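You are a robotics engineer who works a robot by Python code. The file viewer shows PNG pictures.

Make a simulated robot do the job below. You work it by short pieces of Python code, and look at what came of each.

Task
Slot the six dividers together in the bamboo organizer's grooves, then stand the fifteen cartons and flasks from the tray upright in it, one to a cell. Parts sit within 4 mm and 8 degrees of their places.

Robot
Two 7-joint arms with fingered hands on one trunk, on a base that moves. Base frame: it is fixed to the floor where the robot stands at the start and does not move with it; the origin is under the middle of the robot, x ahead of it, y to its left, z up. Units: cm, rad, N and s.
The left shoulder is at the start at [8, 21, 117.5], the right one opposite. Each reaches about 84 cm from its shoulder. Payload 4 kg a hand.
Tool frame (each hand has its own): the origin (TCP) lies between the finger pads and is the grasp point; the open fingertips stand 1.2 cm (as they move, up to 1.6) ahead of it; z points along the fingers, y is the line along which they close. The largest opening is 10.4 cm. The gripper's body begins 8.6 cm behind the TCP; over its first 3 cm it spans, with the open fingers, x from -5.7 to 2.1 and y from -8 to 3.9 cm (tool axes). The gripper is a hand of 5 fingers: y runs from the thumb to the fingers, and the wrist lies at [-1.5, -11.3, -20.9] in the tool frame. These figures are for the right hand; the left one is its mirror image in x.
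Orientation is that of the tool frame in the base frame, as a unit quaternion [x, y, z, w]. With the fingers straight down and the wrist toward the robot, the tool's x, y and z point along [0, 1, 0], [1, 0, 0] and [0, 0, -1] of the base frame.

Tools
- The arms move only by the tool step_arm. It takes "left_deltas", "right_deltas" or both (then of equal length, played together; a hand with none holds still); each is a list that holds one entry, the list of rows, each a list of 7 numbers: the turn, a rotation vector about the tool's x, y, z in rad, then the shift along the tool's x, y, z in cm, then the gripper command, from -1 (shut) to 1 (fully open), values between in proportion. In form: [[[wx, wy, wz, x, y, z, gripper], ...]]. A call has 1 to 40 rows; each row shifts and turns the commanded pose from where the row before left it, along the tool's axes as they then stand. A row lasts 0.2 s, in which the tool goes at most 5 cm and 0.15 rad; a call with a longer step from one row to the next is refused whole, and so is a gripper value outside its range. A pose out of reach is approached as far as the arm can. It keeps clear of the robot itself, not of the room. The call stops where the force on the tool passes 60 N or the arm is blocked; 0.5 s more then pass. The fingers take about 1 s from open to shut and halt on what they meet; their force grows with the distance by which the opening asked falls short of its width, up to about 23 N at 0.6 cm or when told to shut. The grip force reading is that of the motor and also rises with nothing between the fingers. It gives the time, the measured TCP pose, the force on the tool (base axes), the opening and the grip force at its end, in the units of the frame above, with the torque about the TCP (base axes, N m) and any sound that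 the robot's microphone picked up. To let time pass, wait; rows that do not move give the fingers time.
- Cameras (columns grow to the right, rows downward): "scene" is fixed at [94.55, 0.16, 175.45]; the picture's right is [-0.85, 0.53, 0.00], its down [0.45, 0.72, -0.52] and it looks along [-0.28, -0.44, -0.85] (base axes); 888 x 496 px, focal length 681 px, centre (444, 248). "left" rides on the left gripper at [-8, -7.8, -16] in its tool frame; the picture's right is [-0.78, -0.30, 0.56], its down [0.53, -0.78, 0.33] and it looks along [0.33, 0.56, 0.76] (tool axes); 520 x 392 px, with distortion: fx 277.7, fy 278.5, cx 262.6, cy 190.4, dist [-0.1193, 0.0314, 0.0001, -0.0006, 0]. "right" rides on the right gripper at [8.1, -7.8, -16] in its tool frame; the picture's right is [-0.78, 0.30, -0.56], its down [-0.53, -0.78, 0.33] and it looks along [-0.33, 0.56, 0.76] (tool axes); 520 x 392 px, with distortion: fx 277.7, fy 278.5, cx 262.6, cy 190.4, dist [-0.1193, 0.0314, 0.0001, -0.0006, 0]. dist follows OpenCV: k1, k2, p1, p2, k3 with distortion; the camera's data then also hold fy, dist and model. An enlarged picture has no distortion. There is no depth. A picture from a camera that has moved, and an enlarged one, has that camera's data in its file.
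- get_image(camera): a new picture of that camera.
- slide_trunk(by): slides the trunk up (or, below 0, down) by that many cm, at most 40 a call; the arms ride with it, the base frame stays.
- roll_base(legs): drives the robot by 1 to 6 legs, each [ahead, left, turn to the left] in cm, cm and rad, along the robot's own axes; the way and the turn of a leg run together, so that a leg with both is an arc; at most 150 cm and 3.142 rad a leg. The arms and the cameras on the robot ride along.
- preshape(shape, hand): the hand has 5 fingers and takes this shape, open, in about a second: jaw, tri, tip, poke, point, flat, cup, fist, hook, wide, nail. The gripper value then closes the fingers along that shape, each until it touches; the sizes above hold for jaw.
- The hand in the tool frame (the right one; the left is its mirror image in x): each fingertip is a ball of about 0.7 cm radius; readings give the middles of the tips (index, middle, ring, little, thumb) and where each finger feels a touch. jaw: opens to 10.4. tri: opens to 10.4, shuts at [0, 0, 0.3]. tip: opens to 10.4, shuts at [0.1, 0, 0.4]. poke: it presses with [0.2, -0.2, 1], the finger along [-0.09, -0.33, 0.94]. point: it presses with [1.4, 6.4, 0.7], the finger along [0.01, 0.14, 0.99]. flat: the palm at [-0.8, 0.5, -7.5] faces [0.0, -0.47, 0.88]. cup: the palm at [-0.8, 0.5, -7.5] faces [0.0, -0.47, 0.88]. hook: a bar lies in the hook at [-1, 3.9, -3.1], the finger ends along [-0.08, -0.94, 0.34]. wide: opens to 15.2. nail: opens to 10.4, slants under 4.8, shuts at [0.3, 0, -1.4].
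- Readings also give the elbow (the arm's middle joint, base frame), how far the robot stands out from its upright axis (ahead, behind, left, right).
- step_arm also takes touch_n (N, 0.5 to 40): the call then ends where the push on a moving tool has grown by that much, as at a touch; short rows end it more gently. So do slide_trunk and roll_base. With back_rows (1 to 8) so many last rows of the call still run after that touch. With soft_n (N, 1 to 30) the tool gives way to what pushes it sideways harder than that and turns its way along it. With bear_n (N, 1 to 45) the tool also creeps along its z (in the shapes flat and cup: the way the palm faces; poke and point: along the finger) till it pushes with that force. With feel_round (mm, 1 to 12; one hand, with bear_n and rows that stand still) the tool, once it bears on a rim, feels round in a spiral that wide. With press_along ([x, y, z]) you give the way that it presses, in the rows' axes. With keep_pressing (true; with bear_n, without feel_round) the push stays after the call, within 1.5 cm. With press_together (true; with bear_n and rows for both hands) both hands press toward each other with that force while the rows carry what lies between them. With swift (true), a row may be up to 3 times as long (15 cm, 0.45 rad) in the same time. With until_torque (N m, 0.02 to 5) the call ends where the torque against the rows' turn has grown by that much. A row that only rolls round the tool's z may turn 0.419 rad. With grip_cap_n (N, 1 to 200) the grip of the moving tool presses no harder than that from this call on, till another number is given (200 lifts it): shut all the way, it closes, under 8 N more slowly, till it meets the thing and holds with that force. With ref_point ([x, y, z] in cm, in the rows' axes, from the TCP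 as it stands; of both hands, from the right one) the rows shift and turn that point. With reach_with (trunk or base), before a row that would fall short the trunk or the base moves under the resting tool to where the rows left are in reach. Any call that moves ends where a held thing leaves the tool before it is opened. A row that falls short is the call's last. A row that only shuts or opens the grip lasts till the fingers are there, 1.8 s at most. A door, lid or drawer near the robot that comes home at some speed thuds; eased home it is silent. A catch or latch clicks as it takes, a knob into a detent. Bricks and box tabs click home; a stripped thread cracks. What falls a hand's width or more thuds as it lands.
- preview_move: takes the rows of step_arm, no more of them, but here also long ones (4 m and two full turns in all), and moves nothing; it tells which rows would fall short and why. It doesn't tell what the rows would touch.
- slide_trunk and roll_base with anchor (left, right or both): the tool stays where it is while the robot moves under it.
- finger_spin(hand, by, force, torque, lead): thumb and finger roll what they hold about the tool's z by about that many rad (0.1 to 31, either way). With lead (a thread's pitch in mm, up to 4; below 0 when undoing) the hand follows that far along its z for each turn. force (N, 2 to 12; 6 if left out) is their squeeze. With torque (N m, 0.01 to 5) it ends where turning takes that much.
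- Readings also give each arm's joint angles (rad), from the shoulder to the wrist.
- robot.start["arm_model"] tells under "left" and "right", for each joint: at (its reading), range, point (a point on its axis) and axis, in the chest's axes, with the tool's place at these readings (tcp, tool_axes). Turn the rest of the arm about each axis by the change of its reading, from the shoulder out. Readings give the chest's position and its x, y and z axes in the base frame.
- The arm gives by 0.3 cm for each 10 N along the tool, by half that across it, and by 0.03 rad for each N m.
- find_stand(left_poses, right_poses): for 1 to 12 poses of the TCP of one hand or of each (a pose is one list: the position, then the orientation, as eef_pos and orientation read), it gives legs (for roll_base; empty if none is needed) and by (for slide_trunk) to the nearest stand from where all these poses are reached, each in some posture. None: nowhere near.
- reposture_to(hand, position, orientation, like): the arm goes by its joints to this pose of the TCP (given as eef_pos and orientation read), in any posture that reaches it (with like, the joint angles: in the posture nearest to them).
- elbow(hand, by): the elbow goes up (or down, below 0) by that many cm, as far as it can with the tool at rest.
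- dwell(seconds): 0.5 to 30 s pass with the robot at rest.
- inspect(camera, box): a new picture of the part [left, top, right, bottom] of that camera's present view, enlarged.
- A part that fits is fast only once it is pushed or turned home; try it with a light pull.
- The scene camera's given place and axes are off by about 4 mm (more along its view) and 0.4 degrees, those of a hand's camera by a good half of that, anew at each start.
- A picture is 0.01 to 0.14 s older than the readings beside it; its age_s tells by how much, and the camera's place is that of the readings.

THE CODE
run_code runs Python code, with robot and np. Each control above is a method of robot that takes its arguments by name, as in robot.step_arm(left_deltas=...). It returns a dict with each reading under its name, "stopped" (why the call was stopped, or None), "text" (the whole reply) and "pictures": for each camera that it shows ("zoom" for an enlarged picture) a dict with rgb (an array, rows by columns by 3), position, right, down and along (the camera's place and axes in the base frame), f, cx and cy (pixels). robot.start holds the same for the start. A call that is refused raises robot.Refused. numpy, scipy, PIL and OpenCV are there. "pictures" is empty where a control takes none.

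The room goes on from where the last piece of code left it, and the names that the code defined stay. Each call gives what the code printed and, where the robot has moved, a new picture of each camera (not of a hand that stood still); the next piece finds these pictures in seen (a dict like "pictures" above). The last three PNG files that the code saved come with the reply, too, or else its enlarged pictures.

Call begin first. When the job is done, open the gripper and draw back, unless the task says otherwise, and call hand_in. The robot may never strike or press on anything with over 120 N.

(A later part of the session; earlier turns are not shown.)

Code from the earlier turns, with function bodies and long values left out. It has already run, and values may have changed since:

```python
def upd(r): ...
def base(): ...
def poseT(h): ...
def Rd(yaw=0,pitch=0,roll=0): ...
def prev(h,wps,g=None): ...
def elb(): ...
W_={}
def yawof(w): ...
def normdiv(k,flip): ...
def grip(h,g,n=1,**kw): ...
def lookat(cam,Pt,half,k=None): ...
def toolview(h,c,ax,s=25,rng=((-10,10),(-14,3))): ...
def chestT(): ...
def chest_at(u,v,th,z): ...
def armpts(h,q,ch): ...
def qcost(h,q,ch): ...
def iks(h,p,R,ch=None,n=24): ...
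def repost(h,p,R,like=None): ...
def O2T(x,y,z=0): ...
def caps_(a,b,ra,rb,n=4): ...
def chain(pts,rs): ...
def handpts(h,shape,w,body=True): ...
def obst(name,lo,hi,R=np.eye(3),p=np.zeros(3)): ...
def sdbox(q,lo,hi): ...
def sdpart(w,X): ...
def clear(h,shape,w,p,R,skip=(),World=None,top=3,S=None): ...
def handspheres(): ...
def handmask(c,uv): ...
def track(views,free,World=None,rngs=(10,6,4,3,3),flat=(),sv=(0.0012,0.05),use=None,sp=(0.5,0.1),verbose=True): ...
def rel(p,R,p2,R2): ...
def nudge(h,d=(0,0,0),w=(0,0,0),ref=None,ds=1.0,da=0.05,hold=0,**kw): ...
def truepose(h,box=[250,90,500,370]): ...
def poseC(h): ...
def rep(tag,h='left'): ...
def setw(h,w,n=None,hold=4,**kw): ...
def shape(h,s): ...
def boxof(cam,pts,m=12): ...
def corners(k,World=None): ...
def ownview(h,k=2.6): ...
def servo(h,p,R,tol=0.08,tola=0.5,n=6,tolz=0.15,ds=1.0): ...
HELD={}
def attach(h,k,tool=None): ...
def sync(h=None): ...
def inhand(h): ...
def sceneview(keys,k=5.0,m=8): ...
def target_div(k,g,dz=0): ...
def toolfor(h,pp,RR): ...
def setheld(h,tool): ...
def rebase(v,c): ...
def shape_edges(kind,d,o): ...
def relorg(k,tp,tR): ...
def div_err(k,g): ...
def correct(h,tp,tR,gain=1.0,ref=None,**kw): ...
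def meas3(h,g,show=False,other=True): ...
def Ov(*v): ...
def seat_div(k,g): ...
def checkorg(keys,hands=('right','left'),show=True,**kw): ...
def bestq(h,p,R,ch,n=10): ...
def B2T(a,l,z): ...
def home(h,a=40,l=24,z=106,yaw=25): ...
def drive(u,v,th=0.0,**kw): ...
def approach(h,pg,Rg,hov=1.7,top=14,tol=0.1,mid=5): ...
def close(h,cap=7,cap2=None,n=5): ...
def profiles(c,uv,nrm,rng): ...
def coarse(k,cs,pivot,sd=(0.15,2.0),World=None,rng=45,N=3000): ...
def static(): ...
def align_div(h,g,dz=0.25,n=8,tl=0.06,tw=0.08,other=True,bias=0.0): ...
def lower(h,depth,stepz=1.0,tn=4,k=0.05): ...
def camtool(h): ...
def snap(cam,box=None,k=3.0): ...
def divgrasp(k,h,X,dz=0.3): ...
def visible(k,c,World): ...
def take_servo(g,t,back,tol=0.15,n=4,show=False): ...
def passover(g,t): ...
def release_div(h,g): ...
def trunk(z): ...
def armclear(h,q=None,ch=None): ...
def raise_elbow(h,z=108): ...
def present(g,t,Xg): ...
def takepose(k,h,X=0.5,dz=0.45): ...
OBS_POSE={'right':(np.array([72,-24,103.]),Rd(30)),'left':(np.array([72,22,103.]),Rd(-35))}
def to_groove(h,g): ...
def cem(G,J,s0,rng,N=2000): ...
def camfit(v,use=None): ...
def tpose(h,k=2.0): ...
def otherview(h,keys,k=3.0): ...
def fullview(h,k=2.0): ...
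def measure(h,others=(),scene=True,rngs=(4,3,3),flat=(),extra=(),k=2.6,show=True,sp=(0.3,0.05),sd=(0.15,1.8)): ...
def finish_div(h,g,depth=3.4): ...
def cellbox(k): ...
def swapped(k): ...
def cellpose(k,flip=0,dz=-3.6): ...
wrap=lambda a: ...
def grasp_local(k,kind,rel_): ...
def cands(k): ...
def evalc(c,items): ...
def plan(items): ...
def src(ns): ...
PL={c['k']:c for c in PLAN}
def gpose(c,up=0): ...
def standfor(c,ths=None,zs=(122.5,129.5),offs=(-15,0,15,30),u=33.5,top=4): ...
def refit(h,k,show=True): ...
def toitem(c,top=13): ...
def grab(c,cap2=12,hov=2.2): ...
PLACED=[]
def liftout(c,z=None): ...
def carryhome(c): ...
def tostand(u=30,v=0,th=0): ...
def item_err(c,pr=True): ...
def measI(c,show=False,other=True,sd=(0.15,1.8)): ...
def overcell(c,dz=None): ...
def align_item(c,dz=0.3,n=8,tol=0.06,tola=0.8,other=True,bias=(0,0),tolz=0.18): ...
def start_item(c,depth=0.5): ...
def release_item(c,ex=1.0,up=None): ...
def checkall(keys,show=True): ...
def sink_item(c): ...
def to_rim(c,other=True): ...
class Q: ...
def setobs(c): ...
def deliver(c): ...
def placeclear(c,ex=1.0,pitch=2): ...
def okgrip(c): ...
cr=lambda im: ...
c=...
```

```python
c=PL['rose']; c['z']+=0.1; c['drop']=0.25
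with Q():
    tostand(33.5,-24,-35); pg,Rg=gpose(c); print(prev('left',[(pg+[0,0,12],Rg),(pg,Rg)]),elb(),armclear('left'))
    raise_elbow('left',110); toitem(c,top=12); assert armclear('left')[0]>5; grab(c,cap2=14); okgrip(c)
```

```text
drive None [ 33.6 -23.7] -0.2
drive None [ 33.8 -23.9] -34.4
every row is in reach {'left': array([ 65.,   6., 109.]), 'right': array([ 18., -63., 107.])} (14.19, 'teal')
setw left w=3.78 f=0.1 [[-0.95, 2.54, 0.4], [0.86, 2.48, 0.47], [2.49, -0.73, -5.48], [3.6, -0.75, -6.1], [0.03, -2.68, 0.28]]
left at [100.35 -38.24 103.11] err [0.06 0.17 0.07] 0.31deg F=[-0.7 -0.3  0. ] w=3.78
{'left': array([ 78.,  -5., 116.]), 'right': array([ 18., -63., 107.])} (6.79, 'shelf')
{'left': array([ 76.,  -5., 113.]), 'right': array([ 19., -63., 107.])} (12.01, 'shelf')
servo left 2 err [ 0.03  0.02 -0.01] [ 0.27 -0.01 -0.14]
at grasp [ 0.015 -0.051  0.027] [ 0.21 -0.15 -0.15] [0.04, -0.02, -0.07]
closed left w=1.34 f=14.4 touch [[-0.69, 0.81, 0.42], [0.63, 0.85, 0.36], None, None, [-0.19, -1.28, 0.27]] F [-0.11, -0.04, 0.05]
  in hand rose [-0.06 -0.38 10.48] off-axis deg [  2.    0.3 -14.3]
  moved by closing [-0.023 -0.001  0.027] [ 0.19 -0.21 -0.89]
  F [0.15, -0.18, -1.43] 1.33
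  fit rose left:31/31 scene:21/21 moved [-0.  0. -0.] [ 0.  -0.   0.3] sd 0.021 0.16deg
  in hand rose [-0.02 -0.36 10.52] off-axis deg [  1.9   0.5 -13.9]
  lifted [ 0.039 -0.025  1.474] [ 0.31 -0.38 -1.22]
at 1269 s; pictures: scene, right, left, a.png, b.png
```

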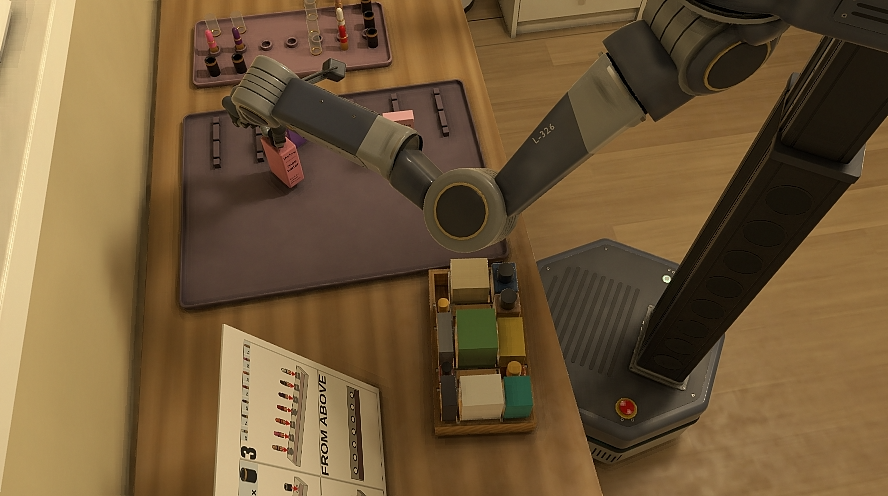

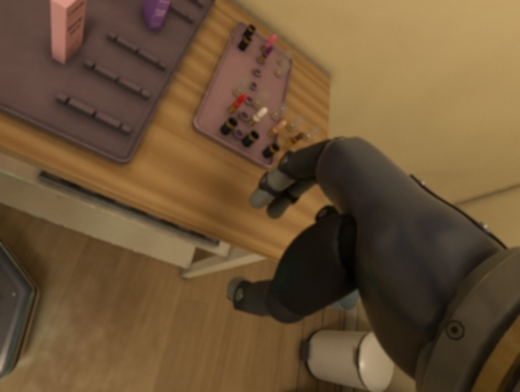

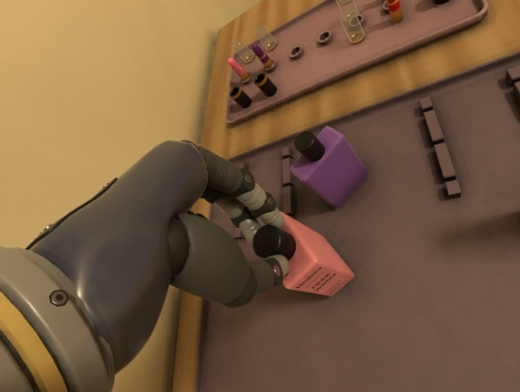

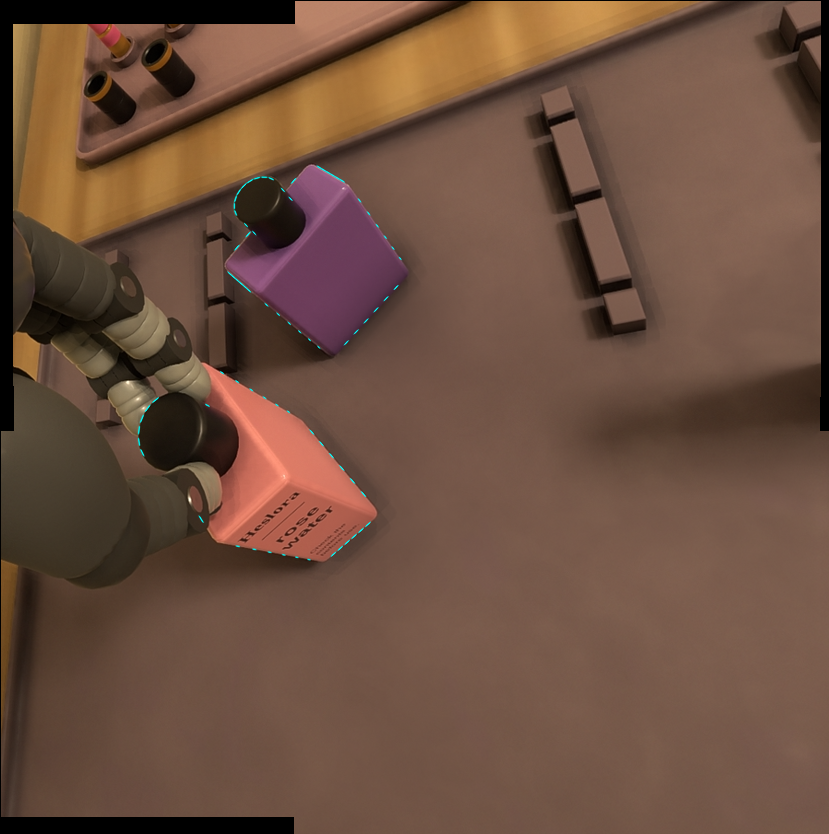

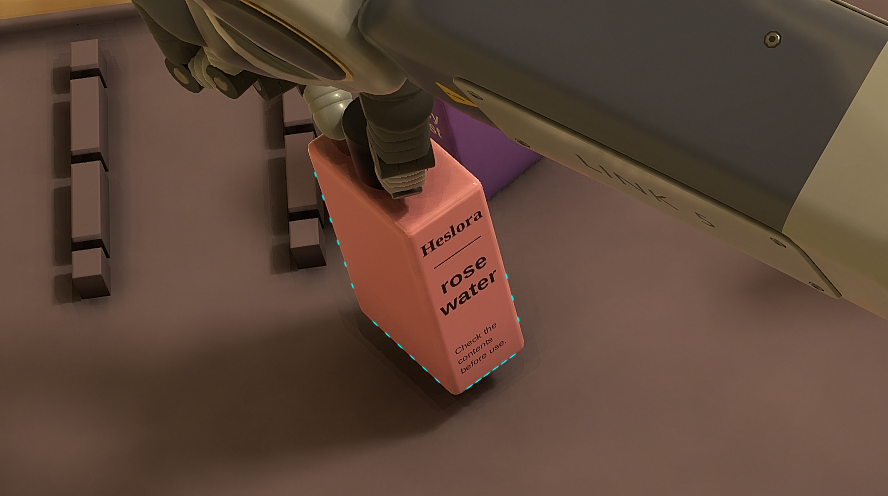

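```python
with Q():
    nudge('left',(0,0,3),ds=1.0); nudge('left',(-7,2,5),ds=1.2); liftout(c,94); carryhome(c); tostand(30,-2); deliver(c)
```

```text
left at [ 80.2  -26.75 106.47] err [-0.16 -0.05  0.47] 0.19deg F=[ 0.1  0.7 -1.5] w=1.29
drive None [ 33.6 -23.7] 0.1
drive None [29.8 -1.4] -0.0
right at [ 72.13 -27.82 102.69] err [ 0.13  0.04 -0.31] 0.26deg F=[ 0.8 -0.4 -0.7] w=5.03
left at [ 74.95  -5.48 104.9 ] err [-0.02  0.32 -0.12] 0.10deg F=[-0.1 -0.5 -0.6] w=1.35
left at [ 74.91  -5.88 102.78] err [-0.06 -0.08  0.02] 0.10deg F=[-0.3  0.6 -0.7] w=1.35
{'left': array([ 60.,  27., 111.]), 'right': array([ 39., -42., 107.])} (22.31, 'teal') [0.265, 0.901, -1.283, 1.847, 0.401, -1.543, 0.878]
  in hand rose [-0.11 -0.43 10.57] off-axis deg [  2.5  -0.2 -14.1]
  ERR rose [-0.28 -0.15  7.88] deg [-0.5  0.6  0. ] margins [-0.17  0.39 -0.04  0.26]
  in hand rose [-0.13 -0.44 10.56] off-axis deg [  2.5  -0.3 -14.1]
  ERR rose [ 0.   -0.01  7.11] deg [-0.1  0.2 -0.1] margins [0.11 0.11 0.1  0.11]
  in hand rose [-0.13 -0.44 10.54] off-axis deg [  2.5  -0.2 -14.2]
  ERR rose [0.08 0.   4.82] deg [-0.1  0.1  0. ] margins [0.2  0.03 0.11 0.1 ]
  in hand rose [-0.14 -0.43 10.53] off-axis deg [  2.5  -0.1 -15.4]
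  ERR rose [ 0.06 -0.02  2.76] deg [0.1 0.  1.2] margins [0.14 0.02 0.04 0.07]
  in hand rose [-0.1  -0.48 10.51] off-axis deg [  2.6   0.2 -17.1]
  ERR rose [0.08 0.09 0.43] deg [0.3 0.2 2.9] margins [ 0.12 -0.04  0.07 -0.12]
  in hand rose [-0.11 -0.5  10.52] off-axis deg [  2.7   0.2 -17. ]
  ERR rose [-0.01  0.06  0.38] deg [ 0.3 -0.1  1.4] margins [ 0.06  0.09  0.11 -0.02]
  in hand rose [-0.1  -0.49 10.52] off-axis deg [  2.7   0.2 -16.8]
  ERR rose [-0.01  0.02  0.48] deg [ 0.3 -0.1  0.1] margins [0.1  0.12 0.13 0.08]
aligned True
  F [-0.06  0.13 -0.94]
  fit rose left:17/17 scene:7/7 right:15/15 moved [0.02 0.01 0.01] [ 0.1 -0.2 -0.2] sd 0.023 0.27deg
  fit org left:33/37 scene:59/63 right:75/89 moved [0. 0. 0.] [0. 0. 0.] sd 0.003 0.02deg
  in hand rose [-0.21 -0.53 10.52] off-axis deg [  3.1  -0.7 -14.9]
  ERR rose [ 0.03  0.01 -0.47] deg [-0.5  0.4 -1.8] margins [0.1  0.03 0.04 0.01]
at 1296 s; pictures: scene, right, left, a.png, b.png, c.png
```

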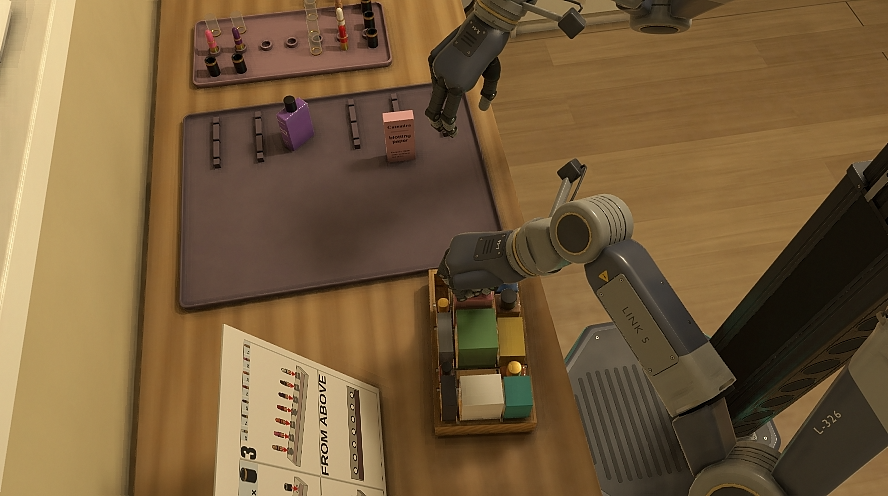

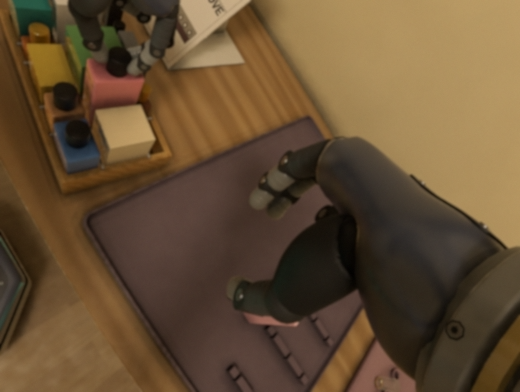

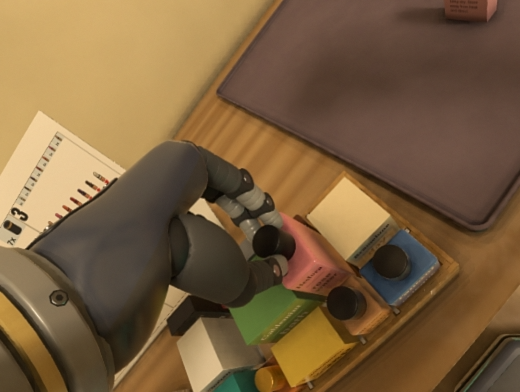

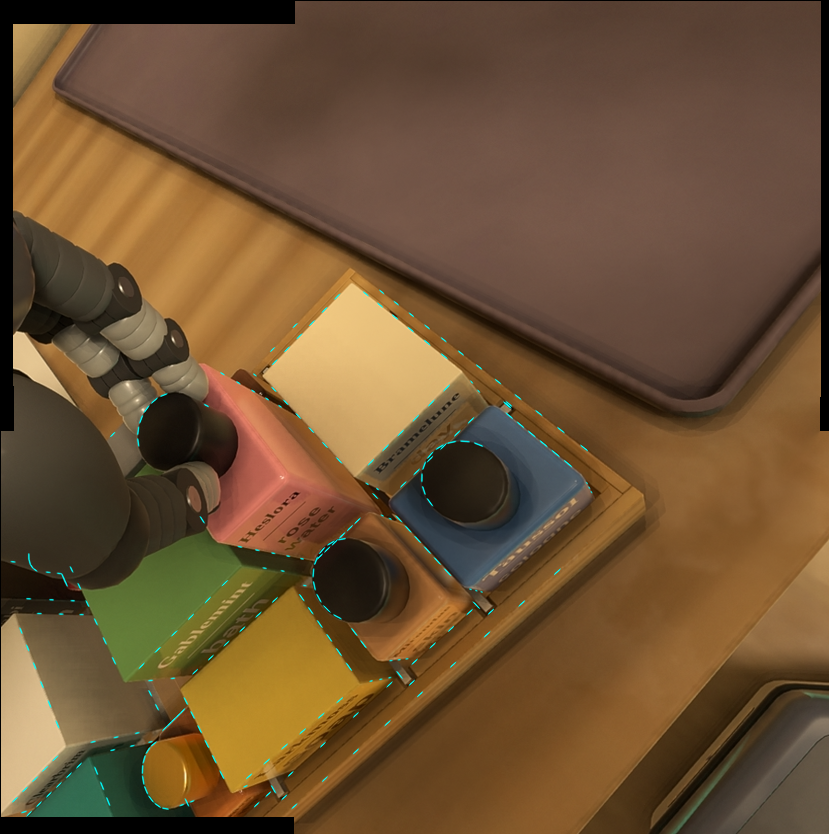

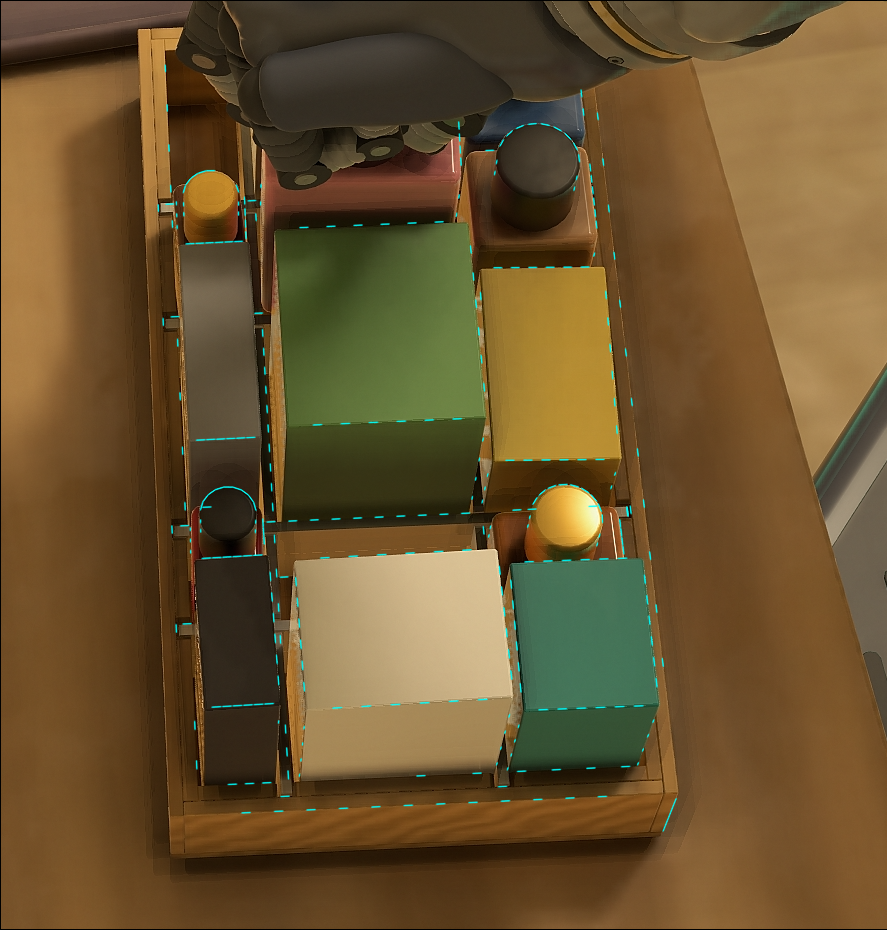

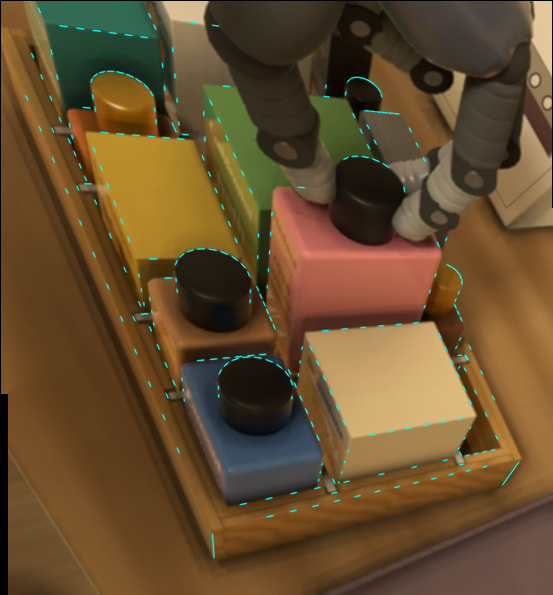

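```python
with Q():
    sink_item(c); release_item(c,ex=0.9)
    home('left'); home('right')
    c=PL['pink']; pg,Rg=gpose(c); print(c['wd'],clear('right','tri',c['wd']+1.4,pg,Rg,skip=['pink']),placeclear(c))
    tostand(30,-28,0); print(prev('right',[(pg+[0,0,12],Rg),(pg,Rg)]),elb())
```

```text
lower 0.65 [-0.   0.1 -1.4] [ 0.8 -0.6 -1.3]
   lower 1.3 [-0.2 -0.6 -0.9] [ 0.2 -0.1 -1.6]
  in hand rose [-0.12 -0.53 10.49] off-axis deg [  3.   -0.2 -15.1]
  ERR rose [-0.03  0.02 -1.79] deg [ 0.   0.2 -1.6] margins [0.05 0.09 0.05 0.02]
   lower 0.65 [ 0.1 -0.3 -1.1] [ 0.4 -0.  -1.4]
   lower 1.3 [ 0.1 -0.1 -1.1] [ 0.9  0.1 -1.5]
   lower 1.56 [ 0.2  0.2 -1.4] [ 0.1  0.  -1.3]
  in hand rose [-0.14 -0.54 10.48] off-axis deg [  3.1  -0.1 -16.8]
  ERR rose [-0.03  0.15 -3.38] deg [0.1 0.4 0.1] margins [ 0.11  0.12  0.26 -0.04]
setw left w=3.19 f=0.1 [[-0.89, 2.27, 0.42], [0.92, 2.29, 0.41], [2.53, -0.71, -5.53], [3.7, -0.82, -6.22], [-0.01, -2.37, 0.28]]
  fit rose scene:23/27 right:22/22 left:25/28 moved [-0.03  0.11  0.07] [ 0.1  0.1 -0.5] sd 0.025 0.24deg
  SEAT rose [-0.05  0.1   0.07] [ 0.1  0.1 -0.5]
left at [ 70.07  22.49 105.87] err [ 0.26 -0.07 -0.13] 0.49deg F=[ 0.1 -0.1  0.2] w=3.19
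right at [ 69.99 -25.45 106.21] err [ 0.21 -0.01  0.21] 0.31deg F=[-0.1 -0.3 -0.7] w=5.03
1.9519890638568502 [(7.72, 'comb80'), (8.98, 'table'), (10.22, 'comb88')] [(0.98, 'cream'), (2.48, 'rose'), (3.16, 'brown')]
drive None [ 30.1 -27.9] 0.4
every row is in reach {'left': array([ 39.,  15., 110.]), 'right': array([ 41., -69., 108.])}
at 1315 s; pictures: scene, right, left, a.png, b.png, c.png
```

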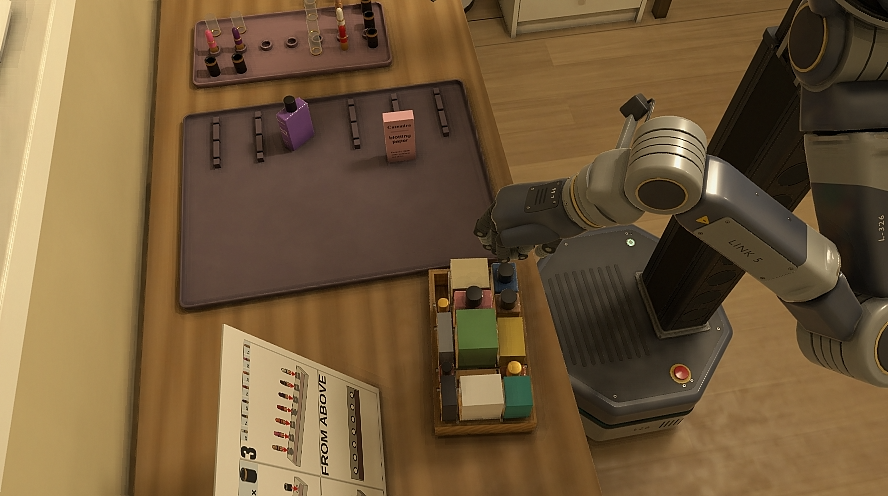

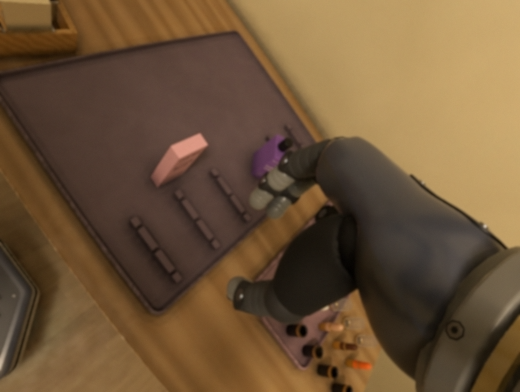

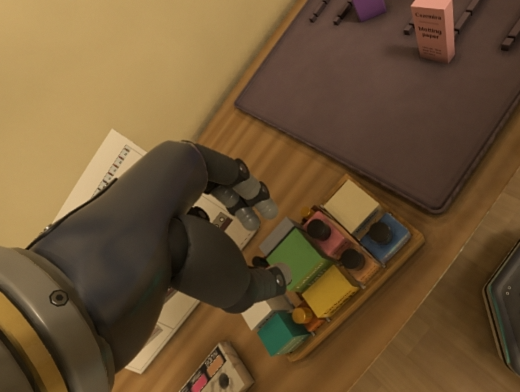

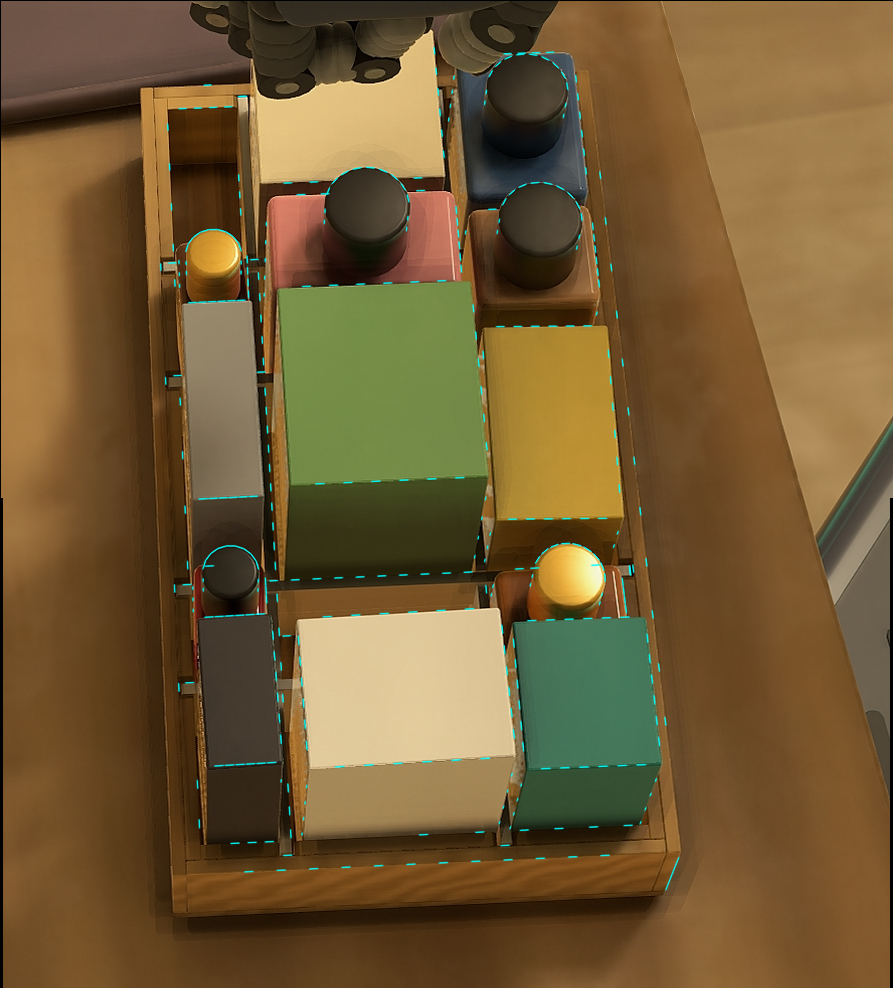

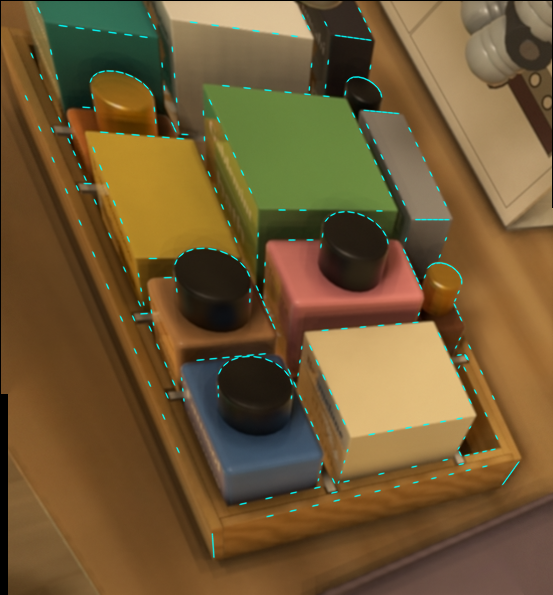

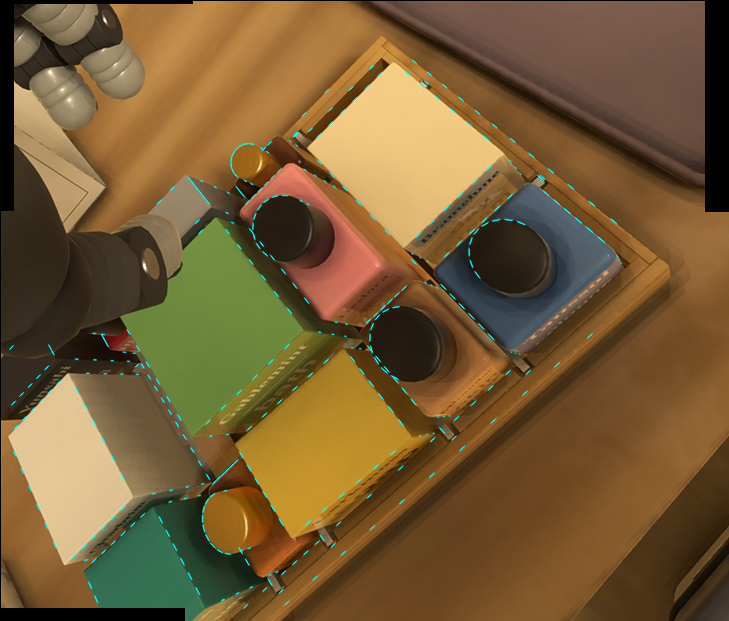

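```python
def setobs(c):
    v=cellpose(c['k'])[0][1]
    OBS_POSE['left']=(np.array([72.,max(15,v+25),103]),Rd(-35)); OBS_POSE['right']=(np.array([72.,min(-27,v-22),103]),Rd(30))
with Q():
    toitem(c,top=12); assert armclear('right')[0]>5; grab(c); okgrip(c)
    liftout(c); carryhome(c); tostand(30,-3); deliver(c)
```

```text
setw right w=3.16 f=0.1 [[0.88, 2.48, 0.44], [-0.89, 2.45, 0.44], [-2.52, -0.6, -5.46], [-3.69, -0.83, -6.12], [-0.02, -2.45, 0.24]]
right at [ 80.63 -40.08 102.13] err [ 0.05  0.05 -0.38] 0.31deg F=[ 0.3  0.8 -0.2] w=3.16
{'left': array([ 39.,  15., 110.]), 'right': array([ 56., -66., 113.])} (16.7, 'lipsticks')
{'left': array([ 39.,  15., 110.]), 'right': array([ 56., -66., 112.])} (14.94, 'lipsticks')
servo right 2 err [-0.03 -0.   -0.06] [-0.22  0.04 -0.16]
at grasp [-0.006  0.034  0.074] [-0.25  0.08 -0.16] [0.58, 0.49, 0.13]
closed right w=1.51 f=11.5 touch [[0.93, 0.92, 0.28], [-0.79, 0.9, 0.38], None, None, [-0.03, -0.95, 0.25]] F [-0.09, 0.25, 0.34]
  in hand pink [ 0.1  -0.42  9.97] off-axis deg [1.9 0.5 1. ]
  moved by closing [-0.116 -0.094  0.03 ] [-0.16  0.51 -1.14]
  F [0.08, -0.08, -0.24] 1.51
  in hand pink [ 0.19 -0.45  9.98] off-axis deg [2.1 1.  1. ]
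  lifted [-0.067 -0.202  1.474] [-0.19  0.96 -1.17]
right at [ 70.45 -51.51 106.18] err [0.18 0.09 0.18] 0.64deg F=[-0.3  1.  -0.3] w=1.51
drive None [30.4 -3.1] -0.1
left at [ 71.95  14.9  103.12] err [-0.05 -0.1   0.12] 0.32deg F=[ 1.  -0.  -1.1] w=3.19
right at [ 78.73 -10.83 105.28] err [0.15 0.17 0.03] 0.31deg F=[-0.2 -0.1 -1.2] w=1.38
right at [ 78.56 -11.09 103.32] err [-0.01 -0.09  0.07] 0.56deg F=[ 1.  -0.  -0.8] w=1.40
{'left': array([ 43.,  40., 109.]), 'right': array([ 57., -35., 109.])} (23.27, 'table') [0.466, 0.82, -1.227, 1.909, 0.227, -1.758, 1.007]
  in hand pink [ 0.19 -0.51  9.96] off-axis deg [2.4 1.1 2.5]
  ERR pink [-0.12 -0.14  8.85] deg [ 0.1  0.4 -1.1] margins [-0.05  0.18 -0.01  0.28]
  in hand pink [ 0.18 -0.51  9.99] off-axis deg [2.5 1.2 2.5]
  ERR pink [-0.01 -0.06  7.98] deg [ 0.   0.1 -0. ] margins [0.1  0.12 0.09 0.21]
  in hand pink [ 0.15 -0.44  9.99] off-axis deg [2.  1.4 0.2]
  ERR pink [0.01 0.08 5.67] deg [ 0.3 -0.4  2.2] margins [0.03 0.01 0.19 0.04]
  in hand pink [ 0.17 -0.44  9.94] off-axis deg [ 1.8  1.3 -0. ]
  ERR pink [-0.01  0.08  5.76] deg [ 0.1 -0.   0.9] margins [0.06 0.09 0.22 0.05]
  in hand pink [ 0.21 -0.4   9.98] off-axis deg [1.6 1.4 1.3]
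  ERR pink [0.   0.12 3.55] deg [ 0.2 -0.1 -0.4] margins [0.1  0.09 0.26 0.02]
  in hand pink [ 0.18 -0.36 10.05] off-axis deg [1.7 1.3 1.3]
  ERR pink [ 0.15 -0.17  1.2 ] deg [ 0.1 -0.2 -0.4] margins [ 0.24 -0.06 -0.02  0.31]
  in hand pink [ 0.26 -0.48 10.04] off-axis deg [2.3 1.8 1.5]
  ERR pink [-0.06  0.04  0.4 ] deg [ 0.6  0.5 -0.6] margins [0.03 0.14 0.18 0.1 ]
aligned True
  F [-0.14  0.1  -0.36]
  fit pink right:15/16 scene:6/9 left:19/22 moved [-0.01 -0.04  0.01] [-0.2  0.1 -0.4] sd 0.058 0.32deg
  fit org right:7/7 scene:21/29 left:38/46 moved [-0. -0.  0.] [-0.  0. -0.] sd 0.005 0.04deg
  in hand pink [ 0.31 -0.52 10.07] off-axis deg [2.6 2.1 1.4]
  ERR pink [-0.08 -0.03 -0.41] deg [ 0.9  0.8 -0.5] margins [0.01 0.16 0.11 0.17]
at 1352 s; pictures: scene, right, left, a.png, b.png, c.png
```

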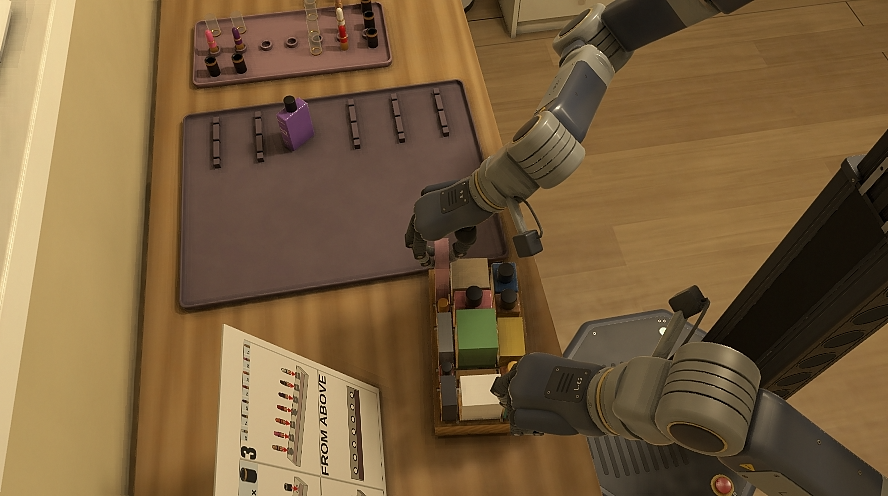

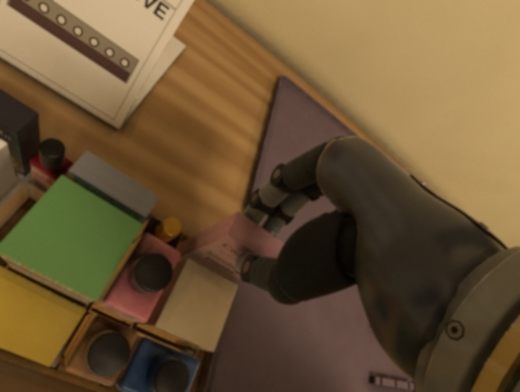

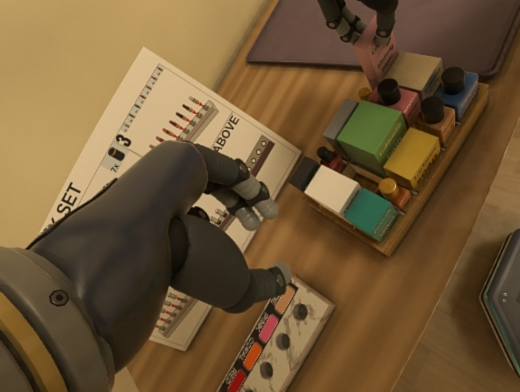

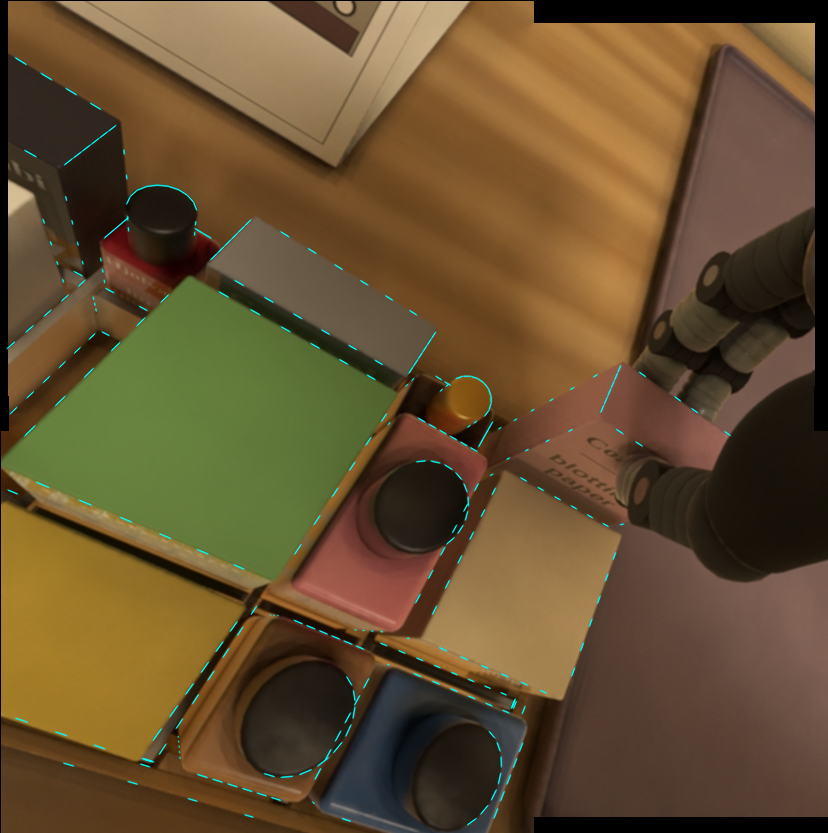

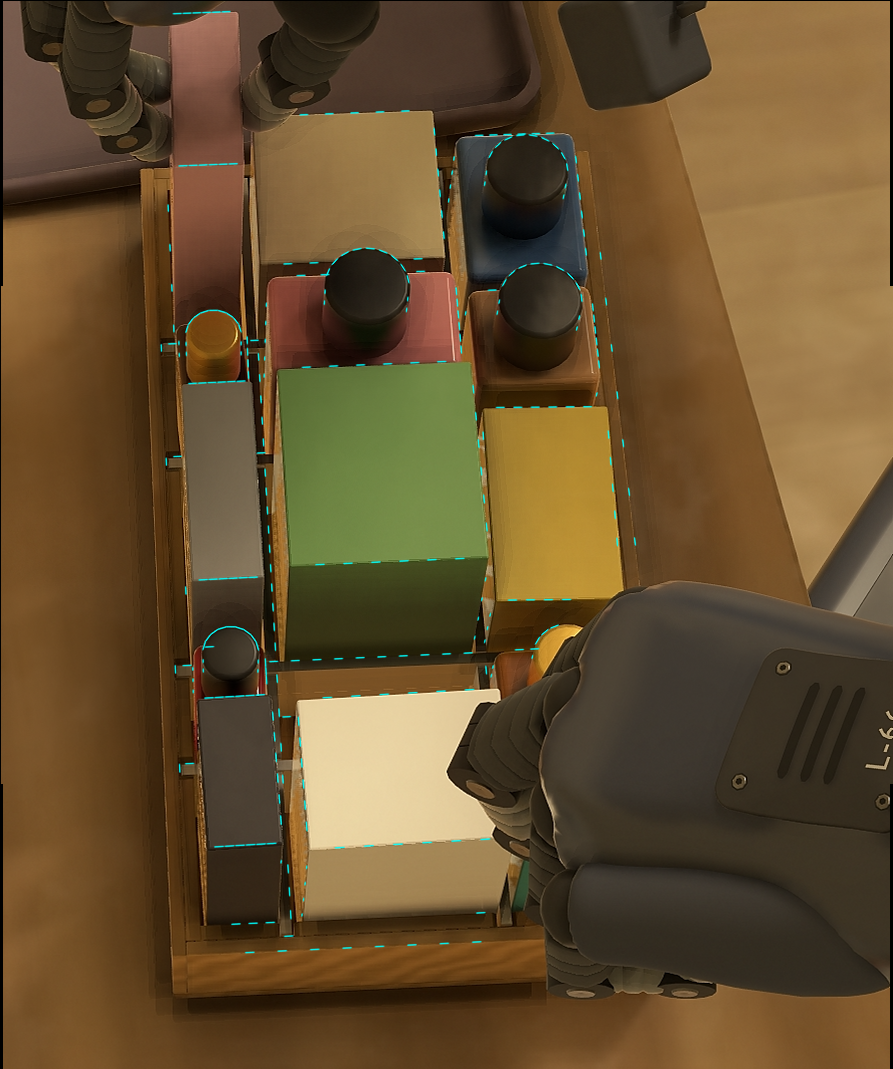

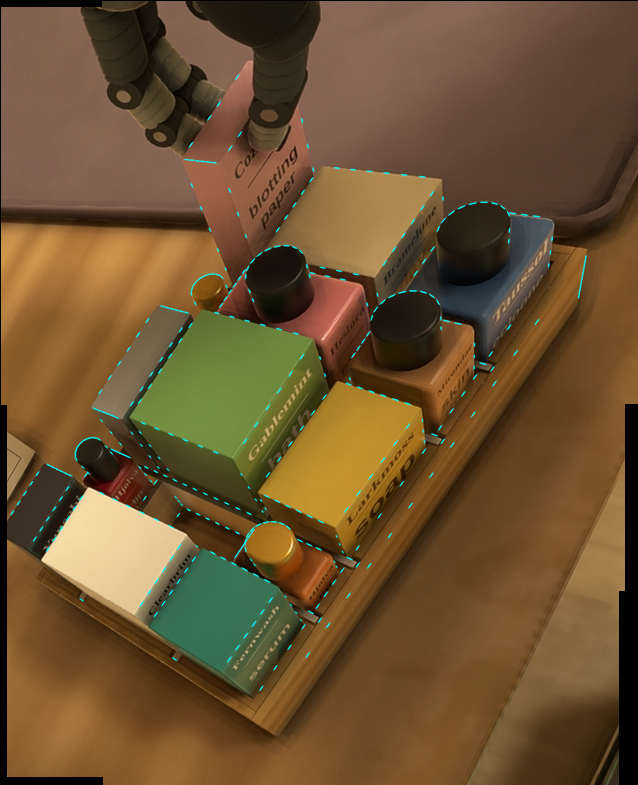

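```python
with Q():
    sink_item(c); release_item(c)
    home('left'); home('right')
    c=PL['purple']; c['z']+=0.25; pg,Rg=gpose(c); print(c['wd'],clear('right','tri',c['wd']+1.4,pg,Rg,skip=['purple']),placeclear(c))
    tostand(33.5,-40,8); print(prev('right',[(pg+[0,0,12],Rg),(pg,Rg)]),elb())
```

```text
lower 0.65 [ 0.5  0.2 -0.6] [ 0.7  0.1 -0.5]
   lower 1.3 [-0.3 -0.2 -0.9] [ 0.2 -0.2 -0.1]
  in hand pink [ 0.28 -0.52 10.09] off-axis deg [2.7 2.  1.8]
  ERR pink [-0.09  0.08 -1.75] deg [ 0.9  0.8 -0.9] margins [0.01 0.13 0.18 0.09]
   lower 0.65 [-0.4  0.2 -0.4] [-0.1 -0.6 -0.4]
   lower 1.3 [ 0.3 -0.  -0.5] [-0.4  0.3  0.1]
   lower 1.7 [ 0.1  0.1 -0.4] [-0.7 -0.2 -1.2]
  in hand pink [ 0.3  -0.63 10.02] off-axis deg [3.2 1.9 1.8]
  ERR pink [-0.34  0.03 -3.37] deg [ 0.8  1.3 -1. ] margins [-0.19  0.33  0.12  0.15]
setw right w=2.81 f=0.2 [[0.89, 2.09, 0.34], [-0.87, 2.2, 0.39], [-2.63, -0.66, -5.56], [-3.61, -0.81, -6.18], [0.05, -2.27, 0.27]]
  fit pink scene:12/12 right:28/28 left:28/28 moved [-0.07  0.1   0.06] [ 0.4  0.2 -0.9] sd 0.049 0.27deg
  SEAT pink [-0.08  0.09  0.06] [ 0.4  0.2 -0.9]
left at [ 70.65  20.45 105.99] err [ 0.09 -0.24 -0.01] 0.27deg F=[ 0.5 -0.3  0.3] w=3.19
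right at [ 70.42 -27.22 106.12] err [0.09 0.09 0.12] 0.26deg F=[ 0.4 -0.1 -0.2] w=2.80
1.8248478912851476 [(9.09, 'table'), (10.71, 'comb88'), (11.67, 'lipsticks')] [(0.36, 'green'), (0.64, 'white'), (0.84, 'black')]
drive None [ 33.4 -39.4] -0.0
drive None [ 33.3 -39.9] 7.8
every row is in reach {'left': array([ 37.,   5., 110.]), 'right': array([ 49., -79., 108.])}
at 1371 s; pictures: scene, right, left, a.png, b.png, c.png
```

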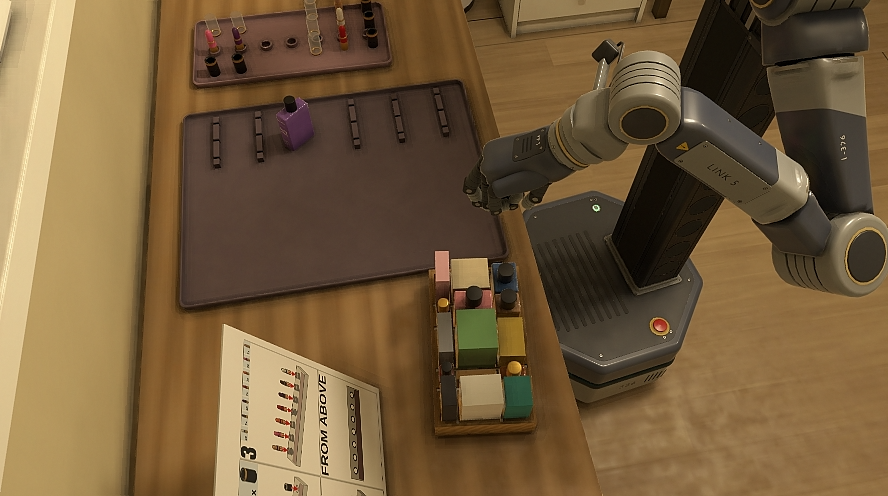

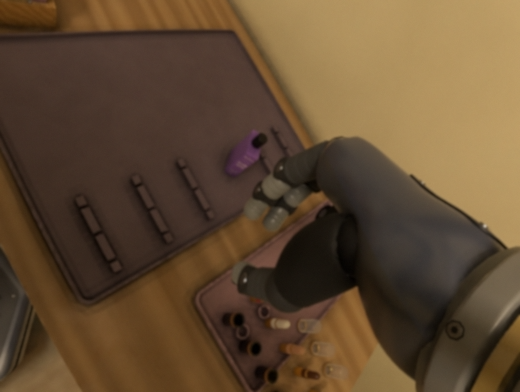

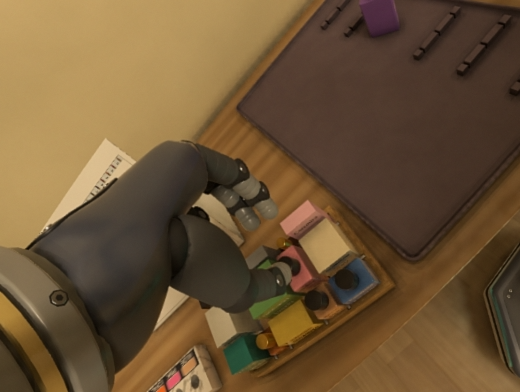

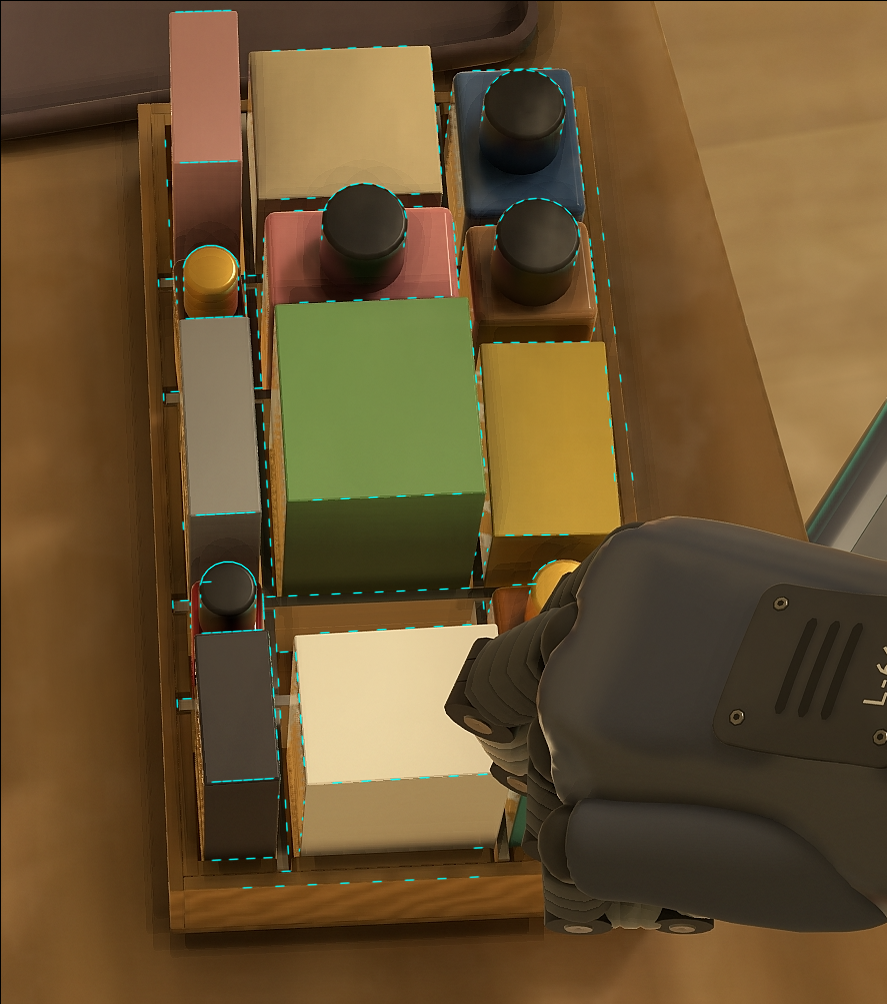

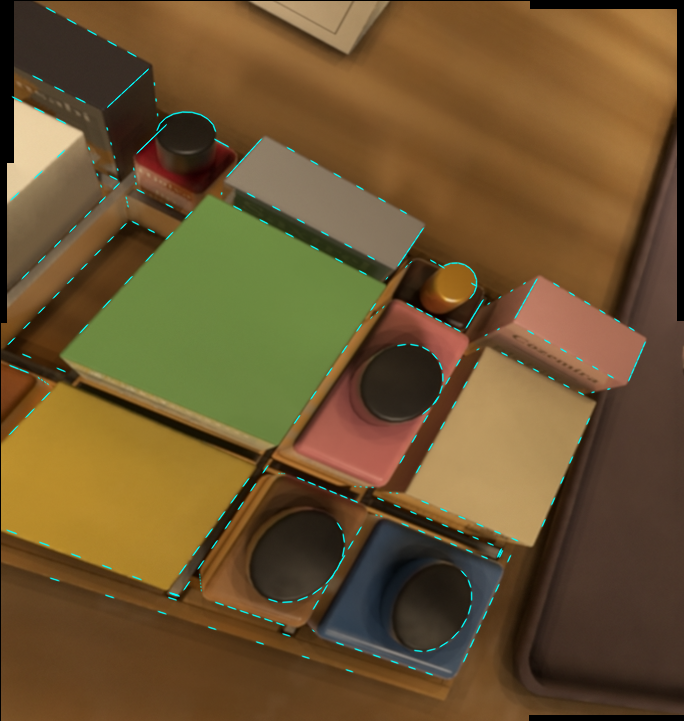

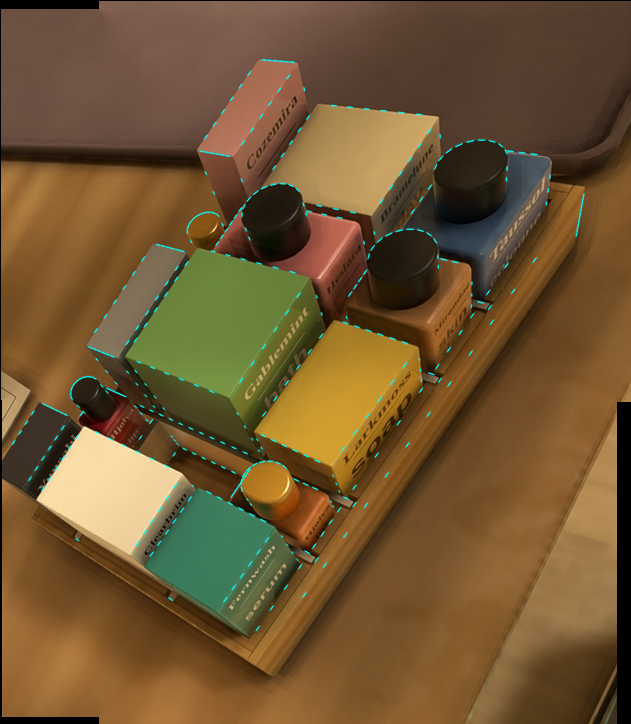

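```python
upd(robot.dwell(seconds=0.5))
print(c['k'],c['z'],c['drop'],HELD,PLACED,base(),np.round(poseT('right')[0],1),np.round(poseT('left')[0],1))
assert c['k']=='purple' and not HELD and len(PLACED)==14
with Q():
    raise_elbow('right',111); toitem(c,top=12); assert armclear('right')[0]>5; grab(c,cap2=13); okgrip(c)
```

```text
purple 10.031774876116668 0.9 {} ['tint', 'blue', 'cream', 'orange', 'brown', 'red', 'yellow', 'teal', 'black', 'grey', 'white', 'green', 'rose', 'pink'] (array([ 33.349, -39.929]), np.float64(0.13646309394274114)) [ 76.5 -58.  106. ] [ 70.1 -10.9 106. ]
elbow None [ 49. -81. 110.] (21.08, 'lipsticks')
setw right w=3.00 f=0.0 [[0.86, 2.32, 0.44], [-0.91, 2.3, 0.36], [-2.63, -0.66, -5.56], [-3.61, -0.81, -6.18], [0.01, -2.43, 0.27]]
right at [ 98.05 -46.68 102.69] err [0.11 0.42 0.08] 0.15deg F=[ 0.7  0.4 -0.2] w=3.00
{'left': array([ 37.,   5., 110.]), 'right': array([ 67., -73., 116.])} (11.84, 'shelf')
{'left': array([ 37.,   5., 110.]), 'right': array([ 65., -73., 113.])} (13.1, 'lipsticks')
servo right 3 err [ 0.05 -0.02  0.01] [-0.22  0.27  0.24]
at grasp [ 0.181 -0.153  0.037] [-0.25  0.16  0.29] [-0.41, 0.0, 0.07]
at grasp [0.007 0.043 0.062] [-0.23  0.22  0.27]
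closed right w=0.87 f=13.0 touch [[0.63, 0.75, 0.45], [-0.59, 0.87, 0.44], None, None, [0.02, -0.97, 0.41]] F [-0.21, -0.26, 0.26]
  in hand purple [ 0.1  -0.17 10.05] off-axis deg [1.8 0.6 2.5]
  moved by closing [ 0.064  0.116 -0.085] [ 0.37  0.48 -2.26]
  F [-0.16, -0.42, -0.86] 0.87
  fit purple right:30/31 scene:31/34 moved [ 0.02 -0.03 -0.01] [ 0.2  0.4 -0. ] sd 0.028 0.24deg
  in hand purple [ 0.27 -0.2  10.  ] off-axis deg [1.9 1.5 2.4]
  lifted [-0.078  0.296  1.494] [ 1.03  1.12 -2.16]
at 1388 s; pictures: scene, right, a.png, b.png
```

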